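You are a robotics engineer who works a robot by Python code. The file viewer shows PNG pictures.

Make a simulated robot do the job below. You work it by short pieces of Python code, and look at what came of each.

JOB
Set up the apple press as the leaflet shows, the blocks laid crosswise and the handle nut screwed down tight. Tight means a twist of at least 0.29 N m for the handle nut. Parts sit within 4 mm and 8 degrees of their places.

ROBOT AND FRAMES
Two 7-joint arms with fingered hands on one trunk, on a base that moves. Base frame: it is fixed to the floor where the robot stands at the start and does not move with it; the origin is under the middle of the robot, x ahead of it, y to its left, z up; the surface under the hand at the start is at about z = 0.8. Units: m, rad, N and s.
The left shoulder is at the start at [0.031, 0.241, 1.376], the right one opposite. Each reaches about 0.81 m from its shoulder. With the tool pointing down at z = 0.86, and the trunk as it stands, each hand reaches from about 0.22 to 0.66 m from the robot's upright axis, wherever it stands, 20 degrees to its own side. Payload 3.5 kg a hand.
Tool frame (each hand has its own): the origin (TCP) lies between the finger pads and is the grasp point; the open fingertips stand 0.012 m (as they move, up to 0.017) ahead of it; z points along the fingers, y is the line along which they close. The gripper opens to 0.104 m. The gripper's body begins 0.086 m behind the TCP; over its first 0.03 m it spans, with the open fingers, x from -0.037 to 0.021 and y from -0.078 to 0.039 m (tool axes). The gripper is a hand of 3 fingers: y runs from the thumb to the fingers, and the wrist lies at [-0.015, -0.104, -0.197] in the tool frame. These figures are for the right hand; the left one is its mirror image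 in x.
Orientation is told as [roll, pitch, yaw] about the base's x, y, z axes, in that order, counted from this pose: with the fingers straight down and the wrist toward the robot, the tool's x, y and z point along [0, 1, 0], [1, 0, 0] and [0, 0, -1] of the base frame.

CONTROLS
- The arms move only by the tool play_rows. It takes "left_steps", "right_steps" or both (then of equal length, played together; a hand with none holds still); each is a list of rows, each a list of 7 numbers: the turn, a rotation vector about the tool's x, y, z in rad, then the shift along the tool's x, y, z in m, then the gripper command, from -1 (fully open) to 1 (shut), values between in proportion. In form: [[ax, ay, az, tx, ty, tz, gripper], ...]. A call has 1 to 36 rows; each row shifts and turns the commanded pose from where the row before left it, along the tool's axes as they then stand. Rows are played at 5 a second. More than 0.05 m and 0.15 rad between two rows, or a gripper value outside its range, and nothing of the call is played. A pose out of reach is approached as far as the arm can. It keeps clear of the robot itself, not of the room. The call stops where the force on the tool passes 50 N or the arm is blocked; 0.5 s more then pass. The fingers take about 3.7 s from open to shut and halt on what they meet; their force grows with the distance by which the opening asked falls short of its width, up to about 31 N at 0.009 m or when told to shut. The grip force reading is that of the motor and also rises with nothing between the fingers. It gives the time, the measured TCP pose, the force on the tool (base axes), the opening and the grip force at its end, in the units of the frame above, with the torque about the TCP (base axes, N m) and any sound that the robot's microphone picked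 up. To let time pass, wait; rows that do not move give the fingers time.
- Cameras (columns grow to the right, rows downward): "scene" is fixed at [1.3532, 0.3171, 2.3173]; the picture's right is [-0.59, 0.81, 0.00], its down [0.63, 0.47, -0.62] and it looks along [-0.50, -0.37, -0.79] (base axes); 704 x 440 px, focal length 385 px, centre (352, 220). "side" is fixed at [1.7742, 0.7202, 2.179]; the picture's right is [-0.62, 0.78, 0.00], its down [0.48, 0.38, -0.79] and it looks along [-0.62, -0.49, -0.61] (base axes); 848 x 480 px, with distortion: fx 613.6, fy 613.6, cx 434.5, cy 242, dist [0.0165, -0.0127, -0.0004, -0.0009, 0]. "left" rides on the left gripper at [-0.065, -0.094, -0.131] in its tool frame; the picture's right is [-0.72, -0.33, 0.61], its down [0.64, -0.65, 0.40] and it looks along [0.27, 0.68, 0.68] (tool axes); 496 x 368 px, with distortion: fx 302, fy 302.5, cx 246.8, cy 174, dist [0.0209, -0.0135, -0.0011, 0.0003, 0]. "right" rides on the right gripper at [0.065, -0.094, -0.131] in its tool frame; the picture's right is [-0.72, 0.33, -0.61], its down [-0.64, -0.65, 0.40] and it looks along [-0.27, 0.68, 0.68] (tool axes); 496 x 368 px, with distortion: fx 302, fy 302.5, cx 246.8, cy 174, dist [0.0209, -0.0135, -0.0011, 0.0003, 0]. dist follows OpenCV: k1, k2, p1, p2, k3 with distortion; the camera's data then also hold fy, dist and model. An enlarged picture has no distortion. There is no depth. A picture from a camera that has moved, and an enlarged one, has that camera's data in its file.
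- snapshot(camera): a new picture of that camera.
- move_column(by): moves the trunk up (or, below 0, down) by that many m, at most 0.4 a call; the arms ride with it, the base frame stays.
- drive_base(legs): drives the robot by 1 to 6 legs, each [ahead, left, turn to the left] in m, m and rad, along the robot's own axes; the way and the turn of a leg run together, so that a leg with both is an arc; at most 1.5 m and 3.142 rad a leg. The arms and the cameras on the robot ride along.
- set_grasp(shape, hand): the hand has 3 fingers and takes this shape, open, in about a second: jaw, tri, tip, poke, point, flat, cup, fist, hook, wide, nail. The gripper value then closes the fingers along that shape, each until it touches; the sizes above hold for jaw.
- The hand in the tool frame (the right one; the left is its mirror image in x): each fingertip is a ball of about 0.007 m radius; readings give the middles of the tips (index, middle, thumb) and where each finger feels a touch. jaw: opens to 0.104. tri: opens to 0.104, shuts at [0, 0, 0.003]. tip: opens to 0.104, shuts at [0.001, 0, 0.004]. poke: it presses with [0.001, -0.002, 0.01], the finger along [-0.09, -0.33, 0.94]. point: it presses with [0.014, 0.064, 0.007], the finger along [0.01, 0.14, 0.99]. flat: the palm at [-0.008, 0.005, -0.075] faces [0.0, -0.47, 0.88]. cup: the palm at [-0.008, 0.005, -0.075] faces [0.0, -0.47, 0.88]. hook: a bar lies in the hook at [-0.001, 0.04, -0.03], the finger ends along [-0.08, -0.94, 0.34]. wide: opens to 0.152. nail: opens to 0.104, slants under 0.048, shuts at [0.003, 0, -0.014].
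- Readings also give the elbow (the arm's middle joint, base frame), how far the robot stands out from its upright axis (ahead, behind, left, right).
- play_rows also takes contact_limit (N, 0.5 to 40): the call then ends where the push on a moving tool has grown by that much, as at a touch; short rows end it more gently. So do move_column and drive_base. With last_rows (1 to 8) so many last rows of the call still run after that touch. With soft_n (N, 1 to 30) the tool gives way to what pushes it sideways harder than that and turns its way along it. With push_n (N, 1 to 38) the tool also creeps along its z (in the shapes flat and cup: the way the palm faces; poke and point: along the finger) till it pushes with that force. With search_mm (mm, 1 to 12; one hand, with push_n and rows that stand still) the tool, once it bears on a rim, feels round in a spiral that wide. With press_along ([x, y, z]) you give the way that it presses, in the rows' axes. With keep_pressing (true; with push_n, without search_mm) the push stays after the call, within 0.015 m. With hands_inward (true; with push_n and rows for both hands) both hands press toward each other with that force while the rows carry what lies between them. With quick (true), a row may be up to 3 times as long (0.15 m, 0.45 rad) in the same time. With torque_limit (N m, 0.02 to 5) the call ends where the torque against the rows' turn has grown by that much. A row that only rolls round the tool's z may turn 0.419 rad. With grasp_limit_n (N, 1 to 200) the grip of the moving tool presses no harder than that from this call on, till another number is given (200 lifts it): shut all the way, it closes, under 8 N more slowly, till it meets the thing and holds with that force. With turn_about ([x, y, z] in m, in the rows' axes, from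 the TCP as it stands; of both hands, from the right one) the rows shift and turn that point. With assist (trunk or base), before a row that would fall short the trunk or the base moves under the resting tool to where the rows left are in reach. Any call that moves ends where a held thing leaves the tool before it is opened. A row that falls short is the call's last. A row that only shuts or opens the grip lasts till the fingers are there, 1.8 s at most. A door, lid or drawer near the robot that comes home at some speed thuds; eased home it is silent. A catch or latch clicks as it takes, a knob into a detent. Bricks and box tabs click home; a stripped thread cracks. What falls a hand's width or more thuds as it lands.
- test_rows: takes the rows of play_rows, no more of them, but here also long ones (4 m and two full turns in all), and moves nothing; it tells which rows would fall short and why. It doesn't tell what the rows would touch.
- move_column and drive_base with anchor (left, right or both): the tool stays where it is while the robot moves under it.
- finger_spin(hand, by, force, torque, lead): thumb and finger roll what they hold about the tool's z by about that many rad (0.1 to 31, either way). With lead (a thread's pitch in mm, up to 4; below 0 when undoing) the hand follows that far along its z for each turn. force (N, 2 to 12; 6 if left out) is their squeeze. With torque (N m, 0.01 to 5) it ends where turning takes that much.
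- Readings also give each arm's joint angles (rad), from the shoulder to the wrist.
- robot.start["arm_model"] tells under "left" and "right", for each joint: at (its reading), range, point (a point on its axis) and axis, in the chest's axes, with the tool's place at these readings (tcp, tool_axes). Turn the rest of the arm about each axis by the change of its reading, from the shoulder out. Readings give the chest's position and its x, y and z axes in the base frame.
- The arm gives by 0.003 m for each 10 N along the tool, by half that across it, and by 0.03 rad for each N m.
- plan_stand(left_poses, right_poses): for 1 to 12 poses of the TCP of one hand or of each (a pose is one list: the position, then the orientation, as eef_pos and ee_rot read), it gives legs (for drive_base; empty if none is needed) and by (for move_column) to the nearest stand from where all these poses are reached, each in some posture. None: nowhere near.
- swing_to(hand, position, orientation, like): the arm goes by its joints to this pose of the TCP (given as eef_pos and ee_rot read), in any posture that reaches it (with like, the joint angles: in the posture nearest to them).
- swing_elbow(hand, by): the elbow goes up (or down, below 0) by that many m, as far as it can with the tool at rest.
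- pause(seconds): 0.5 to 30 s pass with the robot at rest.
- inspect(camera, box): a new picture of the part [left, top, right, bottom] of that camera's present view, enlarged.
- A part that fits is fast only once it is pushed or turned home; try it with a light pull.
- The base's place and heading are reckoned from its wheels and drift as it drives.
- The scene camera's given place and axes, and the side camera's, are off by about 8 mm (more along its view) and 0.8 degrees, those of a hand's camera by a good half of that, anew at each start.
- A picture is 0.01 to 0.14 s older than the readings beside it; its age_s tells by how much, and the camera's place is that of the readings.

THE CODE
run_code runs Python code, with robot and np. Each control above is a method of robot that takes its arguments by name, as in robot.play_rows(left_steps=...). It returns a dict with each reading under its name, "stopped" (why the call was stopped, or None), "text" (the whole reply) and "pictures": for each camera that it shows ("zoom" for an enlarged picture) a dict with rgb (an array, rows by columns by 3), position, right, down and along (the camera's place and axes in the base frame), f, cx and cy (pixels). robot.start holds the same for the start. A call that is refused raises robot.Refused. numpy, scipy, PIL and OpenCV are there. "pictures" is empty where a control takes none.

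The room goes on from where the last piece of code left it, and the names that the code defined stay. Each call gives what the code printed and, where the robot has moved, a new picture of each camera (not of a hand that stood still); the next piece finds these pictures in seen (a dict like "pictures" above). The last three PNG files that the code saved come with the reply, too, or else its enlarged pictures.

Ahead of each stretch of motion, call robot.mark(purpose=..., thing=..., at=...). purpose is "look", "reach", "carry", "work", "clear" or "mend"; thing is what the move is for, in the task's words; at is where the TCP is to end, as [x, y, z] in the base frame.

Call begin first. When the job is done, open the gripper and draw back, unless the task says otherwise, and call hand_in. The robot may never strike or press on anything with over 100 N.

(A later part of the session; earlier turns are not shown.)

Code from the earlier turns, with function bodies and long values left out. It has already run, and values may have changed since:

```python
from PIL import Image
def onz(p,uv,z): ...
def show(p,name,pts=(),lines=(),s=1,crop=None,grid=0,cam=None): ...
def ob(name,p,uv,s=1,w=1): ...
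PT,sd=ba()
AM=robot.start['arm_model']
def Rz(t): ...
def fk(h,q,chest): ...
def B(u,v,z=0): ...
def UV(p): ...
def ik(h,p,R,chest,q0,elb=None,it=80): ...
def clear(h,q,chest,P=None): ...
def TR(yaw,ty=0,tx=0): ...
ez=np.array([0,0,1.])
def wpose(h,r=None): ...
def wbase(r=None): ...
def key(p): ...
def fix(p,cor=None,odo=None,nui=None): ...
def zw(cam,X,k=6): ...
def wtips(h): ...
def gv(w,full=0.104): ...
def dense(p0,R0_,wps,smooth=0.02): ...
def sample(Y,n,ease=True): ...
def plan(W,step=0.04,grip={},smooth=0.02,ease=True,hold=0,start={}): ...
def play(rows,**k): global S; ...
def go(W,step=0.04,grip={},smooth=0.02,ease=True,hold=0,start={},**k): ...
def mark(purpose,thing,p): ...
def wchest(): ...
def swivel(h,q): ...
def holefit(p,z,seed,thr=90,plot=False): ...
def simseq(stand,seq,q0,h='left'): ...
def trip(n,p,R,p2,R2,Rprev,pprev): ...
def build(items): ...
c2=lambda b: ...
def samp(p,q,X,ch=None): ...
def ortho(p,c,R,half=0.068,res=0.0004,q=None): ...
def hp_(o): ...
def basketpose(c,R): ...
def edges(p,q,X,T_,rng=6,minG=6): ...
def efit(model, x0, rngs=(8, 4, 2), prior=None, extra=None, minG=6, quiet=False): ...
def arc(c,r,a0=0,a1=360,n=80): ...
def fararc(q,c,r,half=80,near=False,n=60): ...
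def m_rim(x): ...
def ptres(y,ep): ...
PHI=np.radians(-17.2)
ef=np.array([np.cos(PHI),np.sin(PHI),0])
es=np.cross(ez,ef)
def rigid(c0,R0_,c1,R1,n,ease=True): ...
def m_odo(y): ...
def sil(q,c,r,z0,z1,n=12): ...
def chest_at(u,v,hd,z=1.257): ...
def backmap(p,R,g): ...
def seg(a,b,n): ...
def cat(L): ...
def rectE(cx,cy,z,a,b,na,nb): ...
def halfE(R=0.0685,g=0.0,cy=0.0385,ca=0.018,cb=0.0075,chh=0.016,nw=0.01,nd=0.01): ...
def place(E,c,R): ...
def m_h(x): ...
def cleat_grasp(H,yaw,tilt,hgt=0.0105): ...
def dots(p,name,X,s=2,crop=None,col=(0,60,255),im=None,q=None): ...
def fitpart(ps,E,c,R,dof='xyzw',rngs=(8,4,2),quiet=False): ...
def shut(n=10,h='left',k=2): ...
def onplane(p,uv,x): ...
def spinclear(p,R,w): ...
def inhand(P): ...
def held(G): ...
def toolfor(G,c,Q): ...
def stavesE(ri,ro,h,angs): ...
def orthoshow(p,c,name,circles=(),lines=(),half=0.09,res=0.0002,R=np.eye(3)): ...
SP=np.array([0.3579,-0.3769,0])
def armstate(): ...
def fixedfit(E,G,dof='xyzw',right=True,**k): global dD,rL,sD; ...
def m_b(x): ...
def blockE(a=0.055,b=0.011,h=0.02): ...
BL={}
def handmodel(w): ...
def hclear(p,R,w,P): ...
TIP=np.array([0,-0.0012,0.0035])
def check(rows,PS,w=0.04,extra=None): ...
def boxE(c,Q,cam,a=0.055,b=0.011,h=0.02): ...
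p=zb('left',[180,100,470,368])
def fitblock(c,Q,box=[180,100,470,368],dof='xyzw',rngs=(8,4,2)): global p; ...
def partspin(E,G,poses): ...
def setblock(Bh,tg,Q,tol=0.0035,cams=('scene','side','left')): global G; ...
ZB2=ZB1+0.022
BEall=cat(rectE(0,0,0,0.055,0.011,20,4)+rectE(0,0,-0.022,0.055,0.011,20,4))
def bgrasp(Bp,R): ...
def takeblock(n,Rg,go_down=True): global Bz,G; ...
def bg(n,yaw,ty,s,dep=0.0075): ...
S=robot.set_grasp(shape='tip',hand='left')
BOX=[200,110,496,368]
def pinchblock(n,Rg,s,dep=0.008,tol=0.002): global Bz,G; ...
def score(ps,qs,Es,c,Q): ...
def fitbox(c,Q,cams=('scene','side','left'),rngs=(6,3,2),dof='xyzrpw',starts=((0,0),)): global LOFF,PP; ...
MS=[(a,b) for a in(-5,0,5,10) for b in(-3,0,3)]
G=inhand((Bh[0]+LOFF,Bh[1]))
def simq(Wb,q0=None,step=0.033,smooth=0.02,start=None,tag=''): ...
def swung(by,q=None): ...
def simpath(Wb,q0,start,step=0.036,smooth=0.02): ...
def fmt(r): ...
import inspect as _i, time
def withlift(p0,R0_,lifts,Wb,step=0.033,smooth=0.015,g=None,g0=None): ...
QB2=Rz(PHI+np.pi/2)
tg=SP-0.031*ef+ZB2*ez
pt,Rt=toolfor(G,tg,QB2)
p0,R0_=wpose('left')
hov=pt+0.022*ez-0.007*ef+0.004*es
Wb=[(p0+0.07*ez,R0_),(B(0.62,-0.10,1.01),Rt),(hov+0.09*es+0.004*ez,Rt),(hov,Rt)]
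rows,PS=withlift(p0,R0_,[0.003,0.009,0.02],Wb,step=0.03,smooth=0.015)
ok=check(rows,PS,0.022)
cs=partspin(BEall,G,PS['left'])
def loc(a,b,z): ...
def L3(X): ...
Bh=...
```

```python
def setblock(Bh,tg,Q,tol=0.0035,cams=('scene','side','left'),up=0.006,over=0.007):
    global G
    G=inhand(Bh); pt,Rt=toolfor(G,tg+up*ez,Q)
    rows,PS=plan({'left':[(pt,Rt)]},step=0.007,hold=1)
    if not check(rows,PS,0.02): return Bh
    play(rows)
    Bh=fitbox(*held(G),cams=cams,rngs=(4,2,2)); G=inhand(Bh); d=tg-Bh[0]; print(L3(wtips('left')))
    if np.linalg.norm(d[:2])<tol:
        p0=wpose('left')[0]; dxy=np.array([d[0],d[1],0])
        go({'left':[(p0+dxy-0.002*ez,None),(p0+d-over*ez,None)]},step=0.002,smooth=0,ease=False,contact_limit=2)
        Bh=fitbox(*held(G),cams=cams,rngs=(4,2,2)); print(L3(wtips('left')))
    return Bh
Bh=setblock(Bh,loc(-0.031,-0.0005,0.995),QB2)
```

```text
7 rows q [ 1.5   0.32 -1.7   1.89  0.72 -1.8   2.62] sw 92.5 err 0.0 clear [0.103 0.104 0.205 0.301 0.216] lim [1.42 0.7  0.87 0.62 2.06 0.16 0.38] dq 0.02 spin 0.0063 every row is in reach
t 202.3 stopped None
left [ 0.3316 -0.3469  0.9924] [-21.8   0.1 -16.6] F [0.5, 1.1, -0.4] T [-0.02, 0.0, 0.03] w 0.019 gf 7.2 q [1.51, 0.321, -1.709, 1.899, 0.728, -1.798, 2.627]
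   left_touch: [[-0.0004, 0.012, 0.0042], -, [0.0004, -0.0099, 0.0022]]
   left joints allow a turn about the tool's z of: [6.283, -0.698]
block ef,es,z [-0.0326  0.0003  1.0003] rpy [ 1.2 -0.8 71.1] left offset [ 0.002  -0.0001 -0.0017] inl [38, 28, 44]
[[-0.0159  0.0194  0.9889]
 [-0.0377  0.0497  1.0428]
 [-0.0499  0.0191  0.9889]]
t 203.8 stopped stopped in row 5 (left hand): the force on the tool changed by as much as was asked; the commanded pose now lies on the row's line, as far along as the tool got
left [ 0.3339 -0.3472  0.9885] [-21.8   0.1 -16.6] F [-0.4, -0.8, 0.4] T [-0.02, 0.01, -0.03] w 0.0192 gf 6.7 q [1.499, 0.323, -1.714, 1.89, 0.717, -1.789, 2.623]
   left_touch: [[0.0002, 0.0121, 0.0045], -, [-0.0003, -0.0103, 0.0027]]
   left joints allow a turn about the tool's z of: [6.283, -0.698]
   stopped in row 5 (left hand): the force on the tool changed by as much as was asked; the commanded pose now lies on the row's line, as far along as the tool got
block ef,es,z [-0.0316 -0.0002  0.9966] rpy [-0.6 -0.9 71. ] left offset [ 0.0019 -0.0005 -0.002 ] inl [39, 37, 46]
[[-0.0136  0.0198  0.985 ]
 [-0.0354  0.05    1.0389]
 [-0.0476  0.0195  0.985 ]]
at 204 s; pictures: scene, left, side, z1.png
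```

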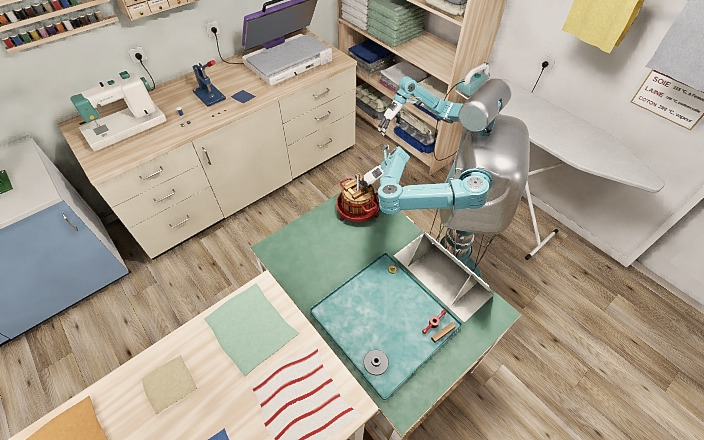

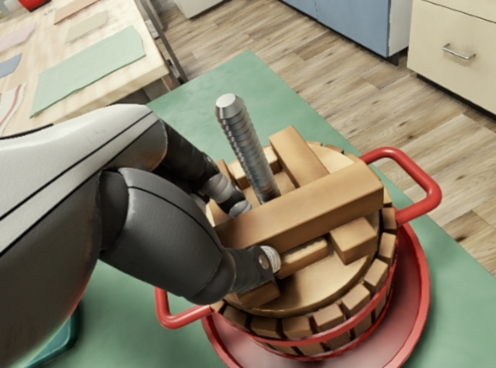

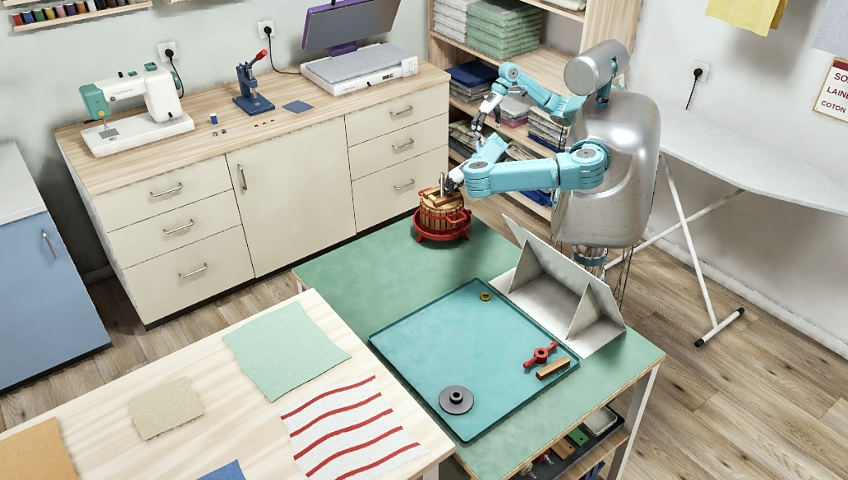

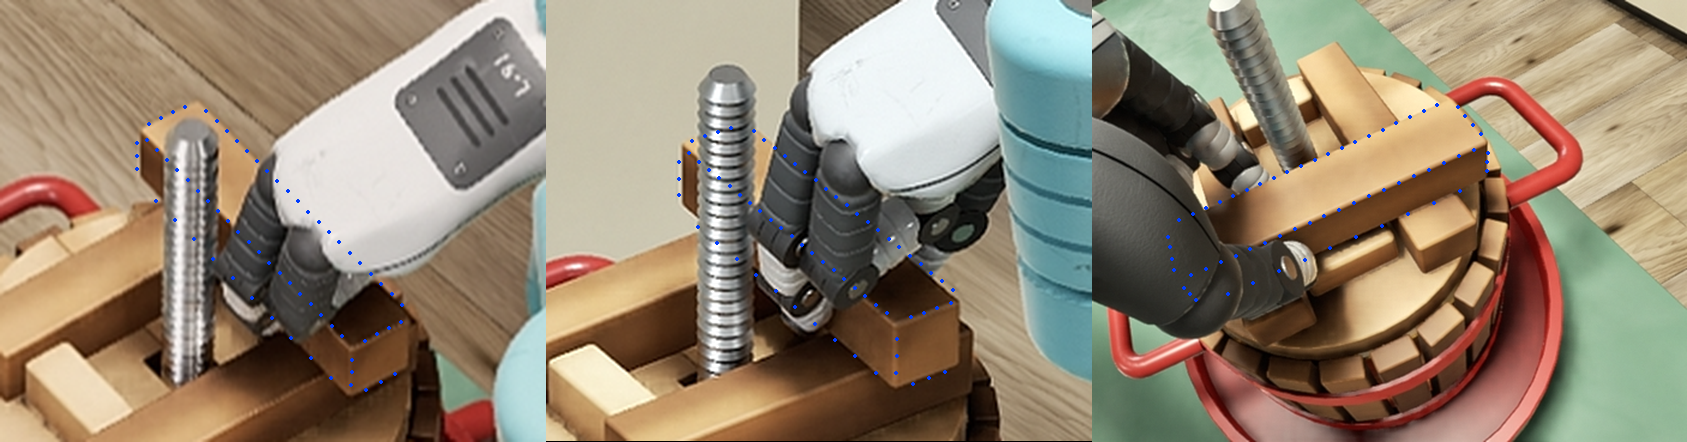

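```python
import itertools
p0,R0_=wpose('left'); q0=np.array(S['left_joint angles'])
print(UV(BL['b4'][0]),UV(PT['nut']),UV(PT['pl']),UV(PT['wa']))
res=[]
for ty in (-12,-18):
  pg,Rg=bg('b4',-109.6,ty,0.018)
  Rt=TR(-17.2,-18); pt=loc(0.031,0.018,0.985)-Rt@TIP
  for y1,y2,u2,z2 in itertools.product((-20,-50,-80),(-50,-80,-110),(0.66,0.76),(0.96,1.02)):
    Wb=[(p0+0.035*ez,R0_),(p0+0.045*ez+0.05*es+0.02*ef,R0_),(B(0.64,-0.09,1.03),TR(y1,ty)),(B(u2,0.2,z2),TR(y2,ty)),(pg+0.08*ez,Rg),(pg,Rg)]
    r=simpath(Wb,q0,(p0,R0_))
    if r: res.append(((ty,y1,y2,u2,z2),r))
res.sort(key=lambda a:-min(a[1]['cl'],0.05)*10+a[1]['dq']+0.02*a[1]['JL']-min(a[1]['lim'],0.2))
for k,r in res[:12]: print(k,fmt(r))
print(len(res))
```

```text
[0.5917 0.4304 0.8245] [0.5907 0.3784 0.8339] [0.8762 0.3443 0.8299] [0.5463 0.0876 0.8124]
(-12, -80, -110, 0.76, 1.02) q=[ 2.2  2.2 -2.5  0.9  2.2 -1.4 -2. ] sw=105.4 cl=0.048 lim=0.02 dq=0.29 L=1.15 JL=14.3
(-12, -20, -110, 0.76, 1.02) q=[ 2.2  2.2 -2.5  0.9  2.2 -1.4 -2. ] sw=105.4 cl=0.048 lim=0.02 dq=0.30 L=1.23 JL=14.3
(-12, -80, -110, 0.66, 0.96) q=[ 2.2  2.2 -2.5  0.9  2.2 -1.4 -2. ] sw=105.3 cl=0.045 lim=0.02 dq=0.29 L=1.08 JL=13.7
(-12, -20, -110, 0.66, 0.96) q=[ 2.2  2.2 -2.5  0.9  2.2 -1.4 -2. ] sw=105.4 cl=0.047 lim=0.02 dq=0.33 L=1.17 JL=14.1
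(-12, -50, -80, 0.76, 0.96) q=[ 2.2  2.2 -2.5  0.9  2.2 -1.4 -2. ] sw=105.3 cl=0.043 lim=0.02 dq=0.30 L=1.01 JL=13.8
(-12, -50, -80, 0.76, 1.02) q=[ 2.2  2.2 -2.5  0.9  2.2 -1.4 -2. ] sw=100.5 cl=0.033 lim=0.07 dq=0.27 L=1.02 JL=13.4
(-12, -50, -80, 0.66, 1.02) q=[ 2.3  2.2 -2.5  0.9  2.1 -1.5 -1.9] sw=96.1 cl=0.026 lim=0.11 dq=0.27 L=0.96 JL=13.6
(-12, -50, -110, 0.66, 1.02) q=[ 2.2  2.2 -2.5  0.9  2.2 -1.4 -2. ] sw=101.0 cl=0.034 lim=0.06 dq=0.30 L=1.02 JL=13.4
(-12, -80, -80, 0.76, 1.02) q=[ 2.2  2.2 -2.5  0.9  2.2 -1.4 -2. ] sw=100.0 cl=0.032 lim=0.07 dq=0.29 L=1.15 JL=13.5
(-12, -80, -110, 0.66, 1.02) q=[ 2.2  2.2 -2.5  0.9  2.2 -1.4 -2. ] sw=100.8 cl=0.034 lim=0.06 dq=0.30 L=1.10 JL=13.5
(-12, -50, -80, 0.66, 0.96) q=[ 2.2  2.2 -2.5  0.9  2.2 -1.4 -2. ] sw=101.7 cl=0.035 lim=0.05 dq=0.30 L=0.95 JL=14.0
(-12, -80, -80, 0.66, 0.96) q=[ 2.2  2.2 -2.5  0.9  2.1 -1.4 -2. ] sw=99.3 cl=0.031 lim=0.08 dq=0.29 L=1.08 JL=13.9
61
at 204 s; pictures: none, as the robot has not moved
```

```python
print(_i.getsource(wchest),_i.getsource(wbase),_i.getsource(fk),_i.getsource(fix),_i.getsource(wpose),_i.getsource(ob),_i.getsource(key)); print(np.array(AM['left']['range']))
EV=B(0,1,0)-B(0,0,0); EU=B(1,0,0)-B(0,0,0)
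def chs(dv,dh=0):
    c,A=wchest(); b=np.r_[wbase()[:2],0]; D=Rz(np.radians(dh)); return b+D@(c-b)+dv*EV,D@A
def simc(Wb,q0,start,ch,step=0.036,smooth=0.02):
    Y,L=dense(*start,Wb,smooth); q=np.array(q0); Q=[q]
    for p_,R_ in sample(Y,int(L/step)+3):
        q,e,_=ik('left',p_,R_,ch,q,it=15); Q.append(q)
        if e>0.003: return None
    Q=np.array(Q); cl=np.min([clear('left',q,ch) for q in Q[::2]],0); rg=np.array(AM['left']['range']); m=np.minimum(Q-rg[:,0],rg[:,1]-Q)[1:].min(0)
    return dict(q=q,sw=0,cl=cl.min(),lim=m.min(),dq=np.abs(np.diff(Q,axis=0)).max(),L=L,JL=np.abs(np.diff(Q,axis=0)).sum(),m=m,Q=Q)
print(wchest(),UV(fk('left',q0,wchest())[2][1]))
```

```text
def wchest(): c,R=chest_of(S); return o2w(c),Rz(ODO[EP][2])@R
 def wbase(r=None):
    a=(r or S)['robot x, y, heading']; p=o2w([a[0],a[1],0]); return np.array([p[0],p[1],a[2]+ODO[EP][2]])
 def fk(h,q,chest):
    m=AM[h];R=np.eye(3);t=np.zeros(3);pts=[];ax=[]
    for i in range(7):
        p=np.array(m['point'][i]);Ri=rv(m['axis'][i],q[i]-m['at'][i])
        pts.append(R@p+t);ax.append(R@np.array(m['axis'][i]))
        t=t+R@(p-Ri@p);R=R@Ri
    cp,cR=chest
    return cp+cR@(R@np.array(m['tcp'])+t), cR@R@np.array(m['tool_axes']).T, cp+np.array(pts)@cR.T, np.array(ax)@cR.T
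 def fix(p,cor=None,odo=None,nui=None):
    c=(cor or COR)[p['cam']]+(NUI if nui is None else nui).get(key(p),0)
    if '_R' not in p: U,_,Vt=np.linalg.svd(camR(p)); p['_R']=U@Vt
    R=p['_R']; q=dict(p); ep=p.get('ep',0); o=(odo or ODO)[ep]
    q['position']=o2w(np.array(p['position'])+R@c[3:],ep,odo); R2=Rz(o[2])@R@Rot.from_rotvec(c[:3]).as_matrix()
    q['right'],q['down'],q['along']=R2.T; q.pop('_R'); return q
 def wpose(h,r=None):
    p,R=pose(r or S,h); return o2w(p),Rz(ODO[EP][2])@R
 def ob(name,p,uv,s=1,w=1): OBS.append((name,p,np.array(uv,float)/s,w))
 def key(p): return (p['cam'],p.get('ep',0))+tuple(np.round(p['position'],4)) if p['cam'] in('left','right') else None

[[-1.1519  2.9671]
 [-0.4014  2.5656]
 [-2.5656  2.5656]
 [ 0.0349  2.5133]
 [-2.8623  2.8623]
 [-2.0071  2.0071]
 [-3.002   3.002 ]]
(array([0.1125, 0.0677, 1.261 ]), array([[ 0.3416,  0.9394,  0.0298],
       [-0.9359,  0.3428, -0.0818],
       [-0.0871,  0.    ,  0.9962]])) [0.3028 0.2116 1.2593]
at 204 s; pictures: none, as the robot has not moved
```

```python
pA=p0+0.045*ez+0.05*es+0.02*ef
qA=simc([(p0+0.035*ez,R0_),(pA,R0_)],q0,(p0,R0_),wchest())['q']
def cost(r): return -min(r['cl'],0.06)*10+r['dq']+0.02*r['JL']-min(r['lim'],0.25)
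t0=time.time()
for dv,dh in [(0,0),(0.11,0),(0.18,0),(0.0,15),(0.1,15)]:
    ch=chs(dv,dh); s_=fk('left',qA,ch)[:2]; print('stand',dv,dh,'clear',clear('left',qA,ch).min().round(3))
    for yaw,ty,mids in [(-109.6,-15,[(-40,-70),(-60,-110),(-20,-40)]),(70.4,15,[(0,40),(-20,20),(20,70)])]:
        pg,Rg=bg('b4',yaw,ty,0.018); res=[]
        for (y1,y2),u2 in itertools.product(mids,(0.66,0.74)):
            Wb=[(B(0.62,-0.07,1.03),TR(y1,-15)),(B(u2,0.2,0.98),TR(y2,ty)),(pg+0.08*ez,Rg),(pg,Rg)]
            r=simc(Wb,qA,s_,ch)
            if r: res.append(((y1,y2,u2),r))
        res.sort(key=lambda a:cost(a[1]))
        print('   ',yaw,(res[0][0],fmt(res[0][1])) if res else None)
print(time.time()-t0)
```

```text
stand 0 0 clear 0.12
    -109.6 ((-60, -110, 0.66), 'q=[ 2.3  2.2 -2.5  0.8  2.1 -1.5 -2. ] sw=0 cl=0.039 lim=0.02 dq=0.34 L=0.87 JL=13.4')
    70.4 ((0, 40, 0.74), 'q=[ 1.4  1.8 -2.4  1.7  1.2 -1.2  2.5] sw=0 cl=0.099 lim=0.14 dq=0.13 L=0.89 JL=5.8')
stand 0.11 0 clear 0.061
    -109.6 None
    70.4 ((-20, 20, 0.74), 'q=[ 1.3  1.6 -2.1  1.8  1.3 -1.4  2.7] sw=0 cl=0.056 lim=0.16 dq=0.12 L=0.86 JL=6.4')
stand 0.18 0 clear 0.006
    -109.6 None
    70.4 ((-20, 20, 0.74), 'q=[ 1.2  1.4 -2.   1.7  1.4 -1.5  2.8] sw=0 cl=0.006 lim=0.13 dq=0.11 L=0.87 JL=6.6')
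stand 0.0 15 clear 0.072
    -109.6 None
    70.4 ((0, 40, 0.74), 'q=[ 1.2  1.4 -2.   1.6  1.2 -1.4  2.5] sw=0 cl=0.072 lim=0.15 dq=0.10 L=0.78 JL=5.5')
stand 0.1 15 clear 0.011
    -109.6 ((-60, -110, 0.66), 'q=[ 1.   1.4 -1.9  1.2  2.8 -1.  -1.8] sw=0 cl=0.011 lim=0.09 dq=0.28 L=0.96 JL=12.0')
    70.4 ((-20, 20, 0.74), 'q=[ 1.2  1.2 -1.9  1.6  1.3 -1.5  2.6] sw=0 cl=0.011 lim=0.15 dq=0.18 L=0.81 JL=6.3')
2.361428737640381
at 204 s; pictures: none, as the robot has not moved
```

```python
ch=wchest(); s_=fk('left',qA,ch)[:2]
for ty,s in [(-18,0.018),(-14,0.019),(-10,0.02),(-5,0.021),(0.01,0.02),(5,0.019),(10,0.018)]:
    pg,Rg=bg('b4',70.4,ty,s); Rt=TR(-17.2,ty+3*np.sign(ty)); pt=loc(0.031,-np.sign(ty)*s,0.985)-Rt@TIP
    r=simc([(B(0.62,-0.07,1.03),TR(-5,-15)),(B(0.70,0.2,0.98),TR(35,ty)),(pg+0.08*ez,Rg),(pg,Rg)],qA,s_,ch); print(ty,fmt(r))
    if r:
        r2=simc([(pg+0.08*ez,Rg),(B(0.70,0.2,0.98),TR(35,ty)),(B(0.62,-0.07,1.02),Rt),(pt+0.1*es+0.025*ez+0.03*ef,Rt),(pt+0.02*ez,Rt),(pt,Rt)],r['q'],(pg,Rg),ch)
        print('     ',fmt(r2),spinclear(pt,Rt,0.02).min().round(4),spinclear(pt,Rt,0.028).min().round(4))
```

```text
-18 fail
-14 fail
-10 fail
-5 q=[ 1.6  2.1 -2.5  2.   0.6 -1.2  3. ] sw=0 cl=0.014 lim=0.02 dq=0.14 L=0.88 JL=5.9
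      q=[ 1.5  0.4 -1.7  1.7  0.8 -1.8  2.3] sw=0 cl=0.014 lim=0.09 dq=0.16 L=0.93 JL=6.9 0.0002 0.0003
0.01 q=[ 1.5  1.9 -2.4  1.9  0.8 -1.2  2.8] sw=0 cl=0.060 lim=0.12 dq=0.14 L=0.86 JL=5.4
      q=[ 1.6  0.1 -1.7  1.2  1.  -1.8  2. ] sw=0 cl=0.060 lim=0.13 dq=0.17 L=0.94 JL=7.0 0.0047 0.0048
5 q=[ 1.5  1.9 -2.4  1.8  1.  -1.2  2.7] sw=0 cl=0.073 lim=0.14 dq=0.13 L=0.86 JL=5.4
      q=[ 1.6  0.  -1.7  1.1  1.  -1.8  1.9] sw=0 cl=0.073 lim=0.09 dq=0.18 L=0.94 JL=7.0 0.0073 0.0051
10 q=[ 1.5  1.9 -2.4  1.8  1.1 -1.2  2.6] sw=0 cl=0.085 lim=0.14 dq=0.13 L=0.86 JL=5.5
      q=[ 1.6 -0.  -1.7  0.9  1.  -1.8  1.8] sw=0 cl=0.085 lim=0.05 dq=0.20 L=0.94 JL=7.1 0.0066 0.0043
at 204 s; pictures: none, as the robot has not moved
```

```python
def nutcloud(c,ang):
    d=Rz(ang)[:,0]; P=[arc([c[0],c[1],z],0.018,n=40)[0] for z in np.linspace(0.805,0.834,6)]
    n=np.cross(ez,d)
    for t in np.linspace(-0.06,0.06,41):
        r=0.009 if abs(t)>0.05 else 0.0055
        P.append(np.array([[c[0],c[1],0.8235]+t*d+r*(np.cos(a)*n+np.sin(a)*ez) for a in np.linspace(0,2*np.pi,12)]))
    return np.vstack(P)
NC=nutcloud(PT['nut'],np.radians(-11))
pg,Rg=bg('b4',70.4,5,0.019); print(hclear(pg,Rg,0.034,NC).round(3))
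p0,R0_=wpose('left')
Wb=[(p0+0.04*ez+0.01*es,R0_),(p0+0.05*ez+0.06*es+0.02*ef,R0_),(B(0.62,-0.07,1.03),TR(-5,-15)),(B(0.69,0.2,0.98),TR(35,5)),(pg+0.08*ez,Rg),(pg+0.035*ez,Rg)]
rows,PS=withlift(p0,R0_,[0.005,0.015,0.028],Wb,g=gv(0.034),step=0.036)
for i in range(5): rows['left'][i][6]=gv(0.028)
if check(rows,PS,0.029):
    mark('clear','block',p0+0.03*ez)
    play({'left':[[0,0,0,0,0,0,gv(0.028)]]*2})
    if S['left_grip_width']>0.026:
        mark('reach','block',pg); play(rows); armstate()
        BC=fitbox(loc(-0.031,0,0.996),QB2,cams=('scene','side'),dof='xyzw'); Image.open('z1.png').save('z2.png')
        Bz=fitblock(*BL['b4'],dof='xyzw',box=BOX); dots(p,'z3.png',place(boxE(*Bz,fix(p)['position']),*Bz)[0],s=1.3); print(BL['b4'][0]); lN0=p
```

```text
[0.068 0.059 0.053 0.063 0.038 0.039 0.021 0.003 0.004 0.077 0.075 0.098 0.122]
29 rows q [ 1.48  2.01 -2.25  1.91  0.95 -1.33  2.59] sw 122.5 err 0.0 clear [0.106 0.077 0.104 0.148 0.113] lim [1.35 0.47 0.31 0.25 1.87 0.12 0.37] dq 0.13 spin 0.0062 every row is in reach
t 205.6 stopped None
left [ 0.334  -0.3473  0.9883] [-21.8   0.1 -16.6] F [0.1, 0.1, -0.2] T [-0.01, -0.02, -0.02] w 0.0281 gf 0.0 q [1.499, 0.323, -1.714, 1.89, 0.717, -1.787, 2.623]
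   left_mean force: [0.16, -0.04, 0.41]
   right_mean force: [-0.01, 0.01, 0.0]
   left joints allow a turn about the tool's z of: [6.283, -0.698]
t 211.9 stopped None
left [0.6964 0.2673 0.8572] [ 5.   0.  70.5] F [0.1, -0.3, 0.3] T [-0.04, 0.0, -0.02] w 0.0337 gf 0.0 q [1.454, 2.016, -2.232, 1.923, 0.96, -1.332, 2.595]
   left joints allow a turn about the tool's z of: [6.283, -0.873]
swivel 122.9 clear [0.143 0.078 0.111 0.205 0.112] chest [0.0976, 0.0765, 1.2594]
block ef,es,z [-0.0315  0.0003  0.9966] rpy [ 0.   0.  70.3] left offset [0. 0. 0.] inl [61, 52]
xyzw c [0.6778 0.2762 0.8227] rpy [  0.     0.   -19.52] inl 48 / 67 med 0.5
[0.6788 0.2733 0.8245]
at 212 s; pictures: scene, left, side, z1.png, z2.png, z3.png
```

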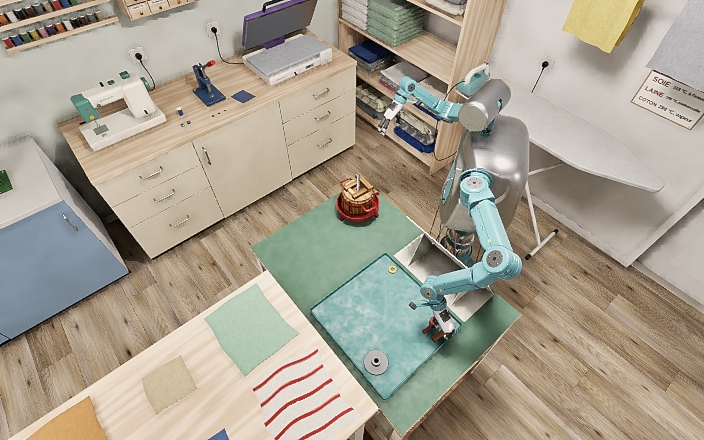

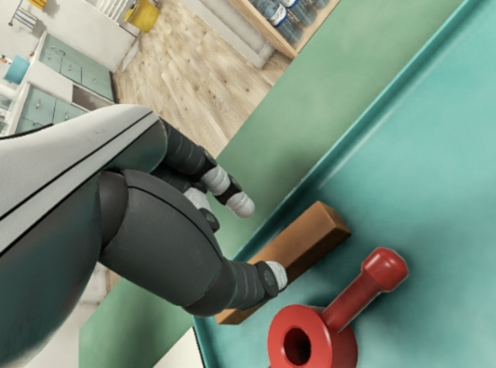

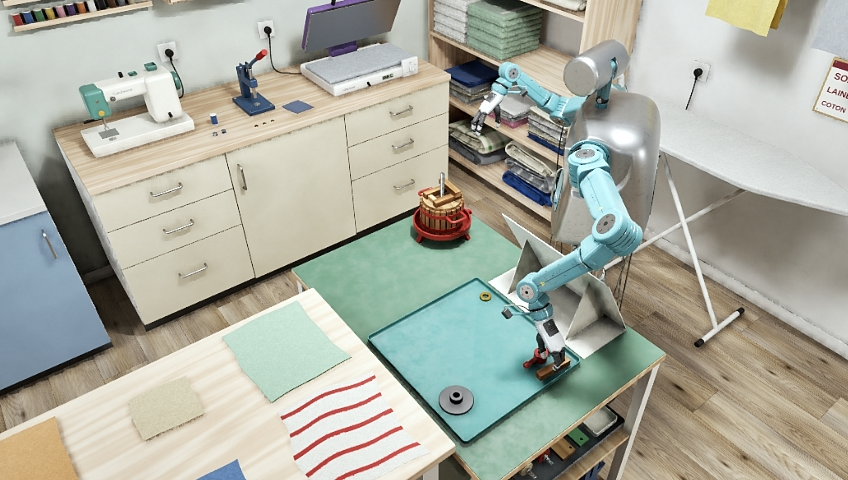

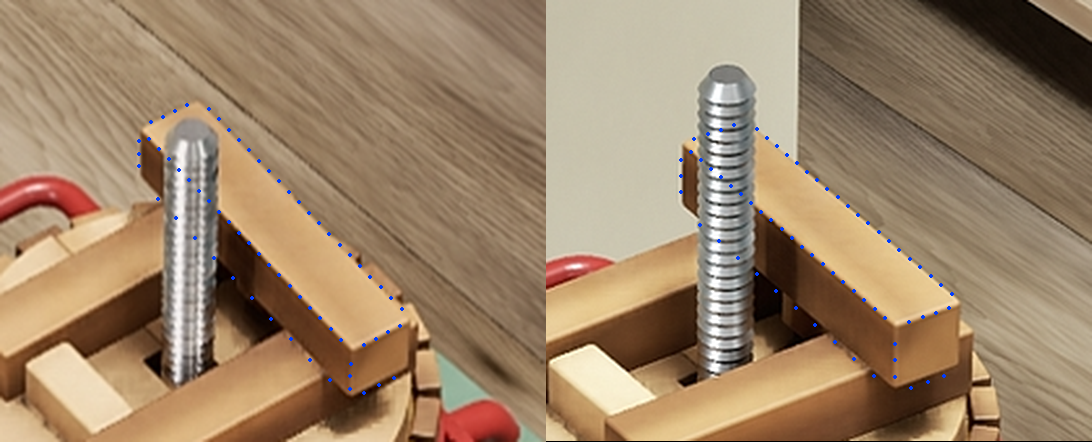

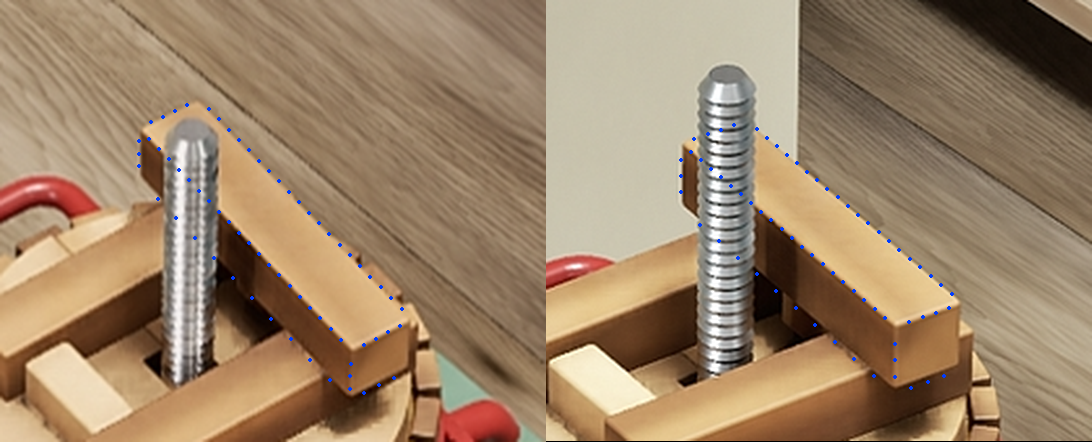

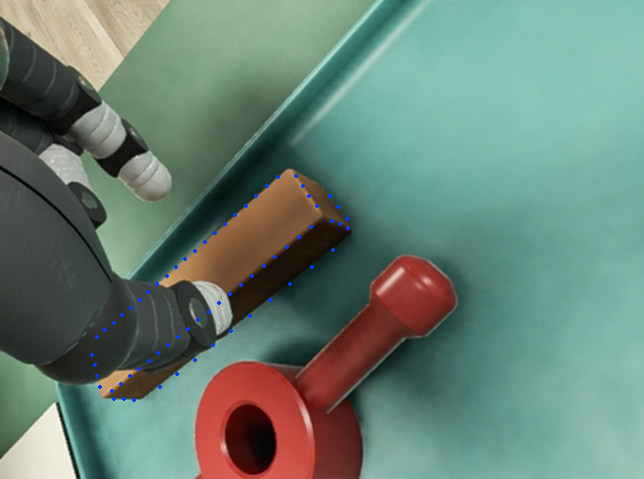

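```python
p=lN0; q=fix(p)
Nc,_=fitpart([p],cat([arc([0,0,0],0.018,n=40),arc([0,0,0],0.009,n=24)]),onz(q,np.array([249,437])/1.3,0.8325),np.eye(3),'xyz')
for uv,z in [((250,152),0.815),((190,222),0.815),((300,140),0.803)]:
    print(((onz(q,np.array(uv)/1.3,z)-Bz[0])@Bz[1]).round(4))
print((Nc-Bz[0])@Bz[1], onz(q,np.array([413,297])/1.3,0.8235)-Nc)
NC=nutcloud(Nc,np.radians(-11)); BL['b4']=Bz
for s in (0.019,0.020):
    pg,Rg=bg('b4',70.4,5,s); print(hclear(pg,Rg,0.034,NC).round(3))
dots(p,'z1.png',np.vstack([arc(Nc,0.018,n=40)[0],arc(Nc,0.009,n=24)[0]]),s=2)
a=zw('side',Bz[0]); show(a,'z2.png',s=1.3)
a=zw('scene',Bz[0]); show(a,'z3.png',s=1.3)
```

```text
xyz c [0.671  0.2175 0.8465] rpy [0. 0. 0.] inl 26 / 64 med 0.0
[ 0.0434  0.0328 -0.0077]
[ 0.0068  0.0277 -0.0077]
[ 0.0589  0.03   -0.0197]
[ 0.0132 -0.0576  0.0237] [ 0.0508 -0.005  -0.023 ]
[0.071 0.063 0.058 0.068 0.042 0.043 0.019 0.002 0.004 0.077 0.077 0.097 0.116]
[0.071 0.063 0.058 0.068 0.042 0.043 0.019 0.002 0.004 0.077 0.077 0.097 0.116]
at 212 s; pictures: z1.png, z2.png, z3.png
```

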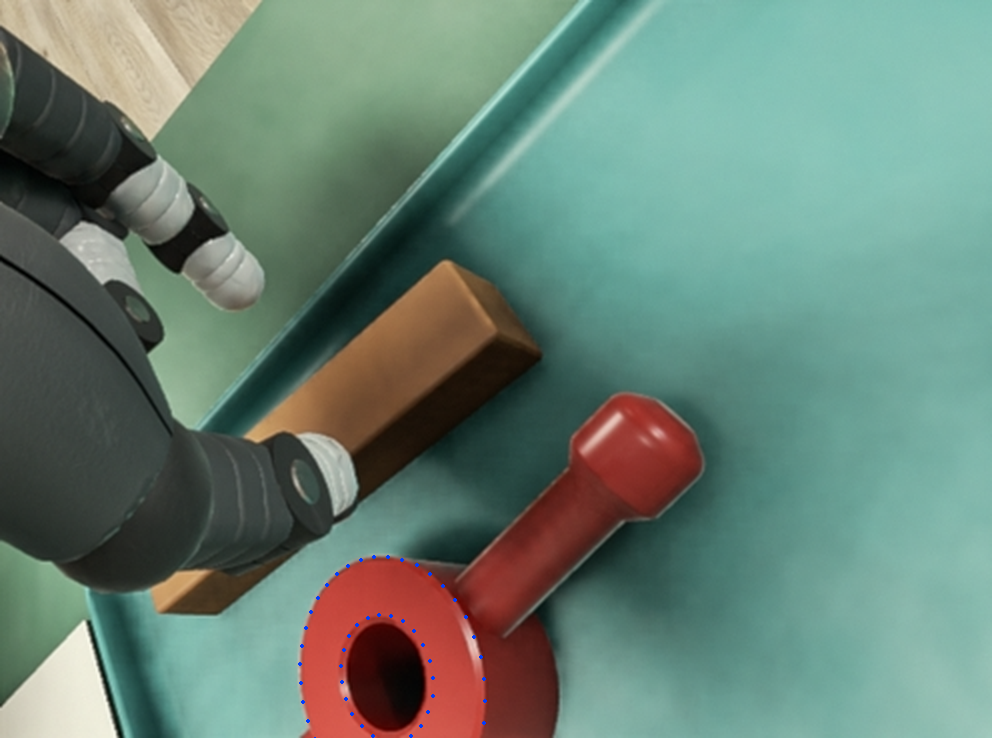

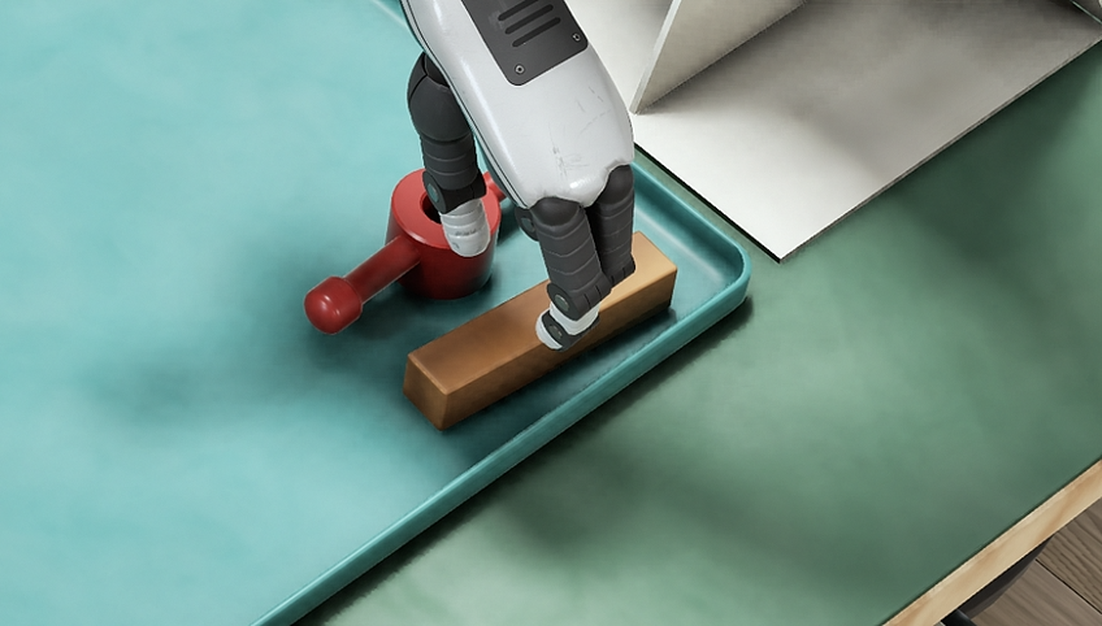

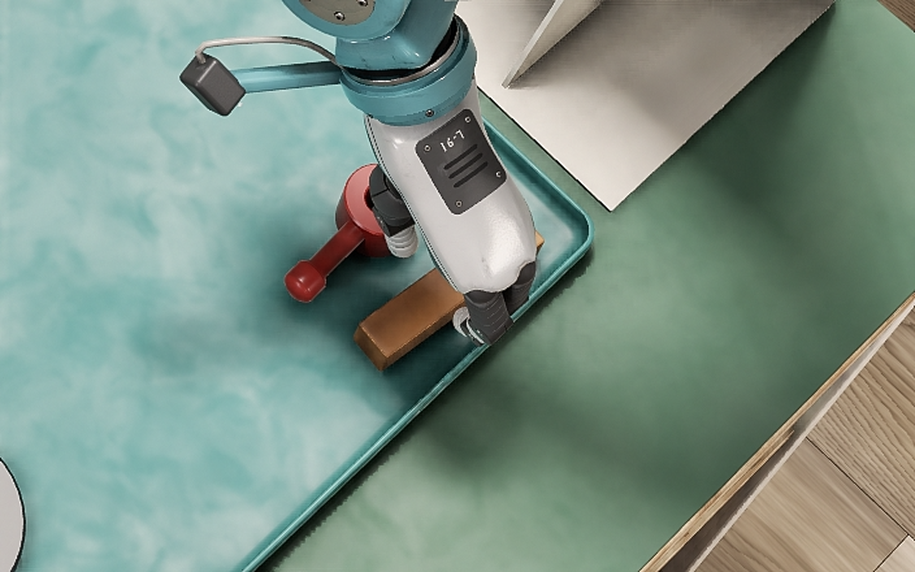

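```python
a=zw('side',Bz[0]); qa=fix(a); q=fix(lN0)
show(a,'z1.png',s=5,crop=(380,260,560,380)); show(lN0,'z2.png',s=5,crop=(130,70,280,180))
for z in (0.808,0.811,0.814,0.817,0.82):
    def off(q,uvs):
        X=np.array([(onz(q,uv,z)-Bz[0])@Bz[1] for uv in uvs]); return np.polyval(np.polyfit(X[:,0],X[:,1],1),0.019).round(4)
    print(z,off(q,np.array([(400,205),(300,315)])/2),off(qa,np.array([(600,388),(400,522)])/1.3))
for r in (0.019,0.0195,0.02):
    Nc,_=fitpart([lN0],arc([0,0,0],r,n=60),onz(q,np.array([392,665])/2,0.834),np.eye(3),'xyz'); print((Nc-Bz[0])@Bz[1])
```

```text
0.808 0.0386 0.0278
0.811 0.0362 0.0293
0.814 0.0337 0.0308
0.817 0.0313 0.0323
0.82 0.0288 0.0339
xyz c [0.6672 0.2211 0.8389] rpy [0. 0. 0.] inl 39 / 60 med 0.0
[ 0.0084 -0.0554  0.0162]
xyz c [0.6653 0.2229 0.8351] rpy [0. 0. 0.] inl 39 / 60 med 0.0
[ 0.006  -0.0544  0.0124]
xyz c [0.6634 0.2247 0.8314] rpy [0. 0. 0.] inl 39 / 60 med 0.0
[ 0.0036 -0.0533  0.0086]
at 212 s; pictures: z1.png, z2.png
```

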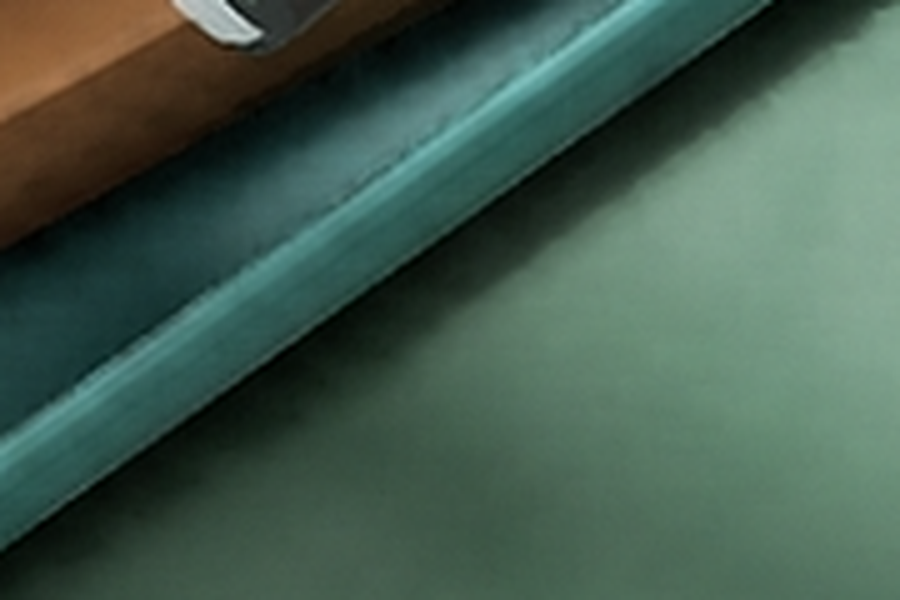

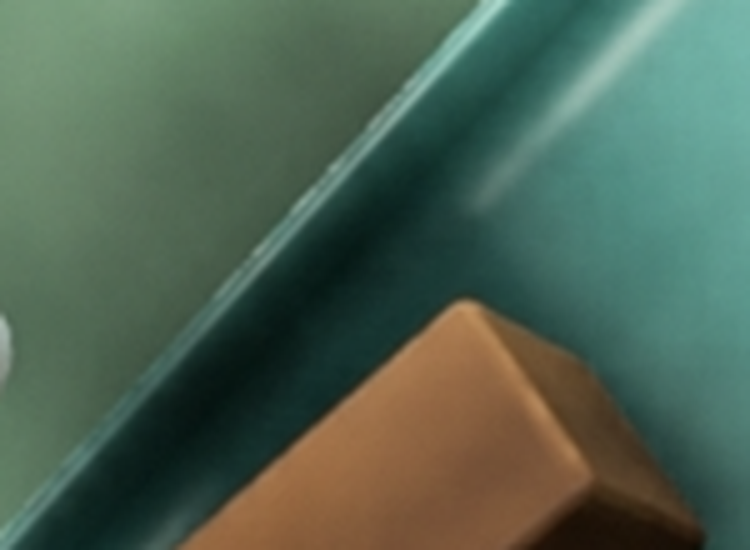

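```python
def nutcloud(c,ang,R=0.0198):
    d=Rz(ang)[:,0]; P=[arc([c[0],c[1],z],R,n=60)[0] for z in np.linspace(c[2]-0.03,c[2],6)]
    n=np.cross(ez,d)
    for t in np.linspace(-0.07,0.07,41):
        r=0.009 if abs(t)>0.052 else 0.006
        P.append(np.array([[c[0],c[1],c[2]-0.01]+t*d+r*(np.cos(a)*n+np.sin(a)*ez) for a in np.linspace(0,2*np.pi,12)]))
    return np.vstack(P)
Nc=np.array([0.6642,0.224,0.833]); NC=nutcloud(Nc,np.radians(-11))
yb=Bz[1][:,1]; pg,Rg=bg('b4',70.4,5,0.020,dep=0.007); pg=pg-0.001*yb
print(hclear(pg,Rg,0.030,NC).round(4))
mark('reach','block',pg)
go({'left':[(pg+0.016*ez,Rg)]},step=0.01,grip={'left':gv(0.030)},hold=1)
Bz=fitblock(*Bz,dof='xyz',box=BOX,rngs=(10,5,3,2)); print((wtips('left')-Bz[0])[[0,2]]@Bz[1])
dots(p,'z1.png',place(boxE(*Bz,fix(p)['position']),*Bz)[0],s=1.6)
a=zw('side',Bz[0]); show(a,'z2.png',s=1.3)
```

```text
[0.066  0.0567 0.0502 0.0622 0.0368 0.0383 0.0206 0.0026 0.0042 0.0758 0.0742 0.098  0.119 ]
t 213.3 stopped None
left [0.6977 0.27   0.8344] [ 5.2 -0.1 70.3] F [-0.1, 0.1, 0.3] T [0.0, -0.01, 0.06] w 0.0309 gf 0.1 q [1.501, 1.958, -2.346, 1.861, 0.949, -1.267, 2.634]
   left joints allow a turn about the tool's z of: [6.283, -1.047]
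xyz c [0.6779 0.2748 0.8247] rpy [  0.     0.   -19.52] inl 42 / 67 med 0.5
[[ 0.02    0.0239  0.0053]
 [ 0.0206 -0.0202  0.0067]]
at 213 s; pictures: scene, left, side, z1.png, z2.png
```

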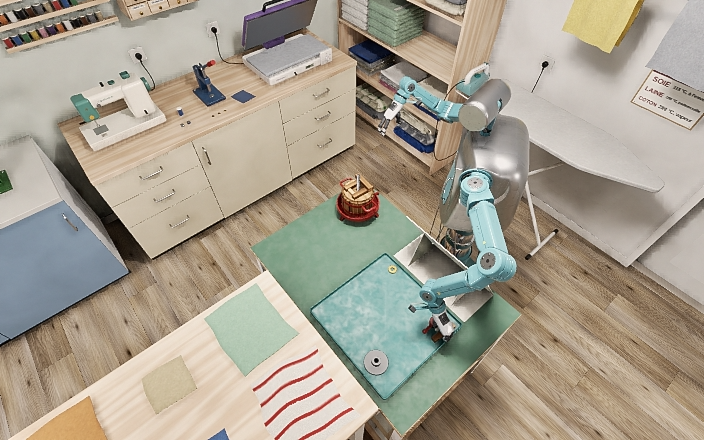

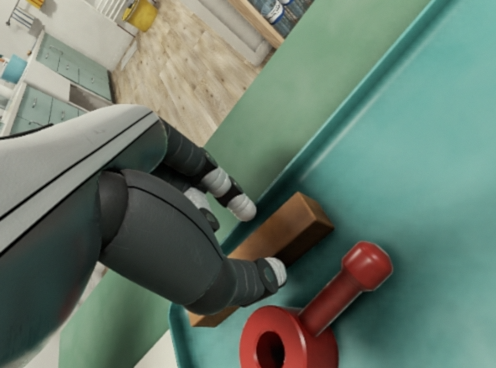

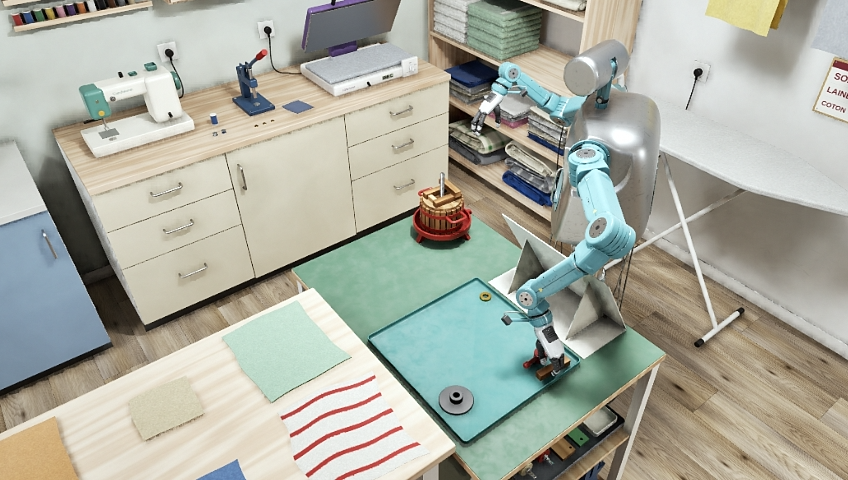

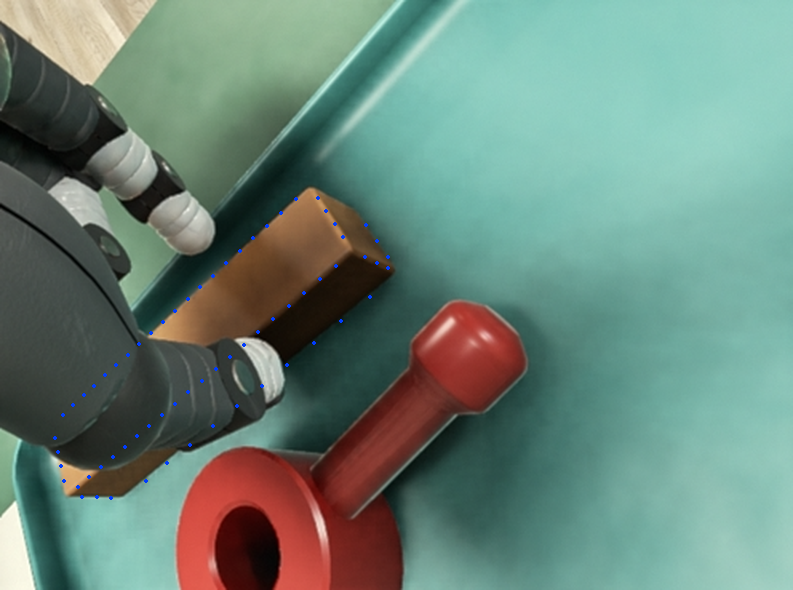

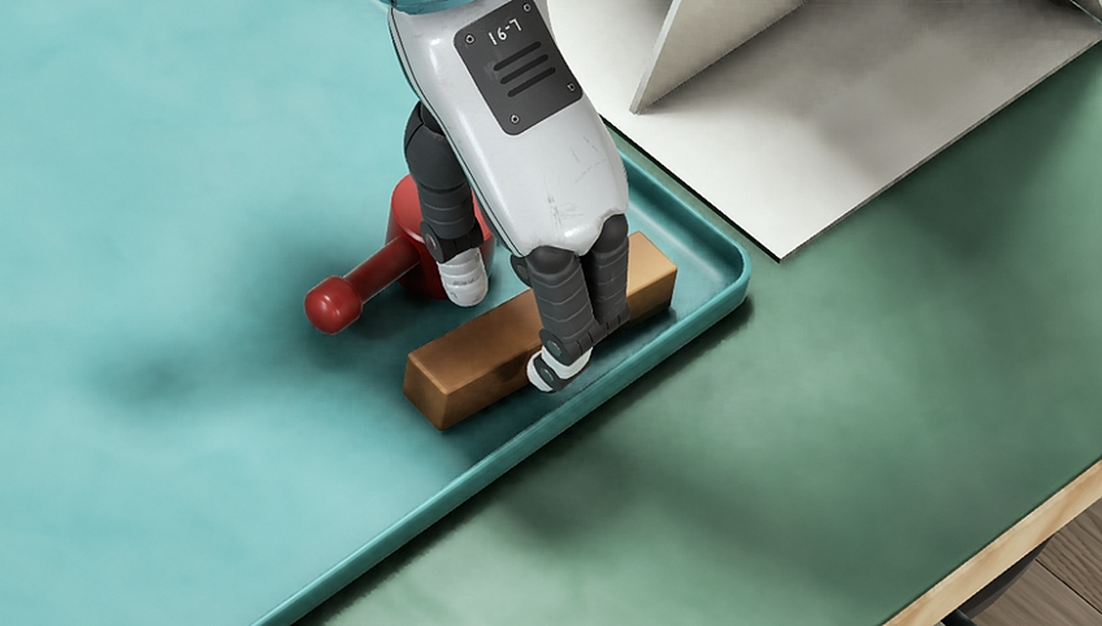

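```python
p0=wpose('left')[0]; lN1=p
go({'left':[(p0-0.0016*yb-0.004*ez,Rg),(p0-0.0016*yb-0.0138*ez,Rg)]},step=0.004,smooth=0,ease=False,contact_limit=2.5)
Bz=fitblock(*Bz,dof='xyz',box=BOX,rngs=(10,5,3,2)); t_=(wtips('left')-Bz[0])[[0,2]]@Bz[1]; print(t_)
if S['stopped'] is None and t_[:,2].mean()<-0.006:
    shut(7,k=2); Bz=fitblock(*Bz,dof='xyzw',box=BOX,rngs=(10,5,3,2)); print((wtips('left')-Bz[0])[[0,2]]@Bz[1]); G=inhand(Bz)
dots(p,'z1.png',place(boxE(*Bz,fix(p)['position']),*Bz)[0],s=1.6)
```

```text
t 214.5 stopped None
left [0.6966 0.2697 0.8213] [ 5.2  0.  70.5] F [-0.1, 0.3, 0.2] T [-0.02, 0.01, 0.01] w 0.0309 gf 0.1 q [1.513, 1.909, -2.409, 1.827, 0.956, -1.223, 2.672]
   left joints allow a turn about the tool's z of: [6.283, -1.396]
xyz c [0.678  0.2757 0.8249] rpy [  0.     0.   -19.52] inl 31 / 67 med 0.37
[[ 0.0192  0.0224 -0.008 ]
 [ 0.0199 -0.0216 -0.0065]]
t 216.1 stopped None
left [0.6965 0.2697 0.8214] [ 5.2  0.  70.4] F [-0.1, 0.2, -0.1] T [-0.01, -0.03, -0.02] w 0.0181 gf 7.4 q [1.511, 1.909, -2.407, 1.827, 0.955, -1.223, 2.672]
   left_mean force: [0.13, 0.0, 0.09]
   left_touch: [[0.0002, 0.0103, 0.0043], -, [-0.0001, -0.0115, 0.0033]]
   right_mean force: [-0.05, -0.02, -0.06]
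   left joints allow a turn about the tool's z of: [6.283, -1.396]
[[0.0004, 0.0155, 0.0038], [0.0088, -0.0028, -0.0529], [-0.0006, -0.0166, 0.003]]
xyzw c [0.6779 0.2757 0.8254] rpy [  0.     0.   -19.55] inl 33 / 67 med 0.25
[[ 0.0188  0.0161 -0.0078]
 [ 0.0198 -0.016  -0.0071]]
at 216 s; pictures: scene, left, side, z1.png
```

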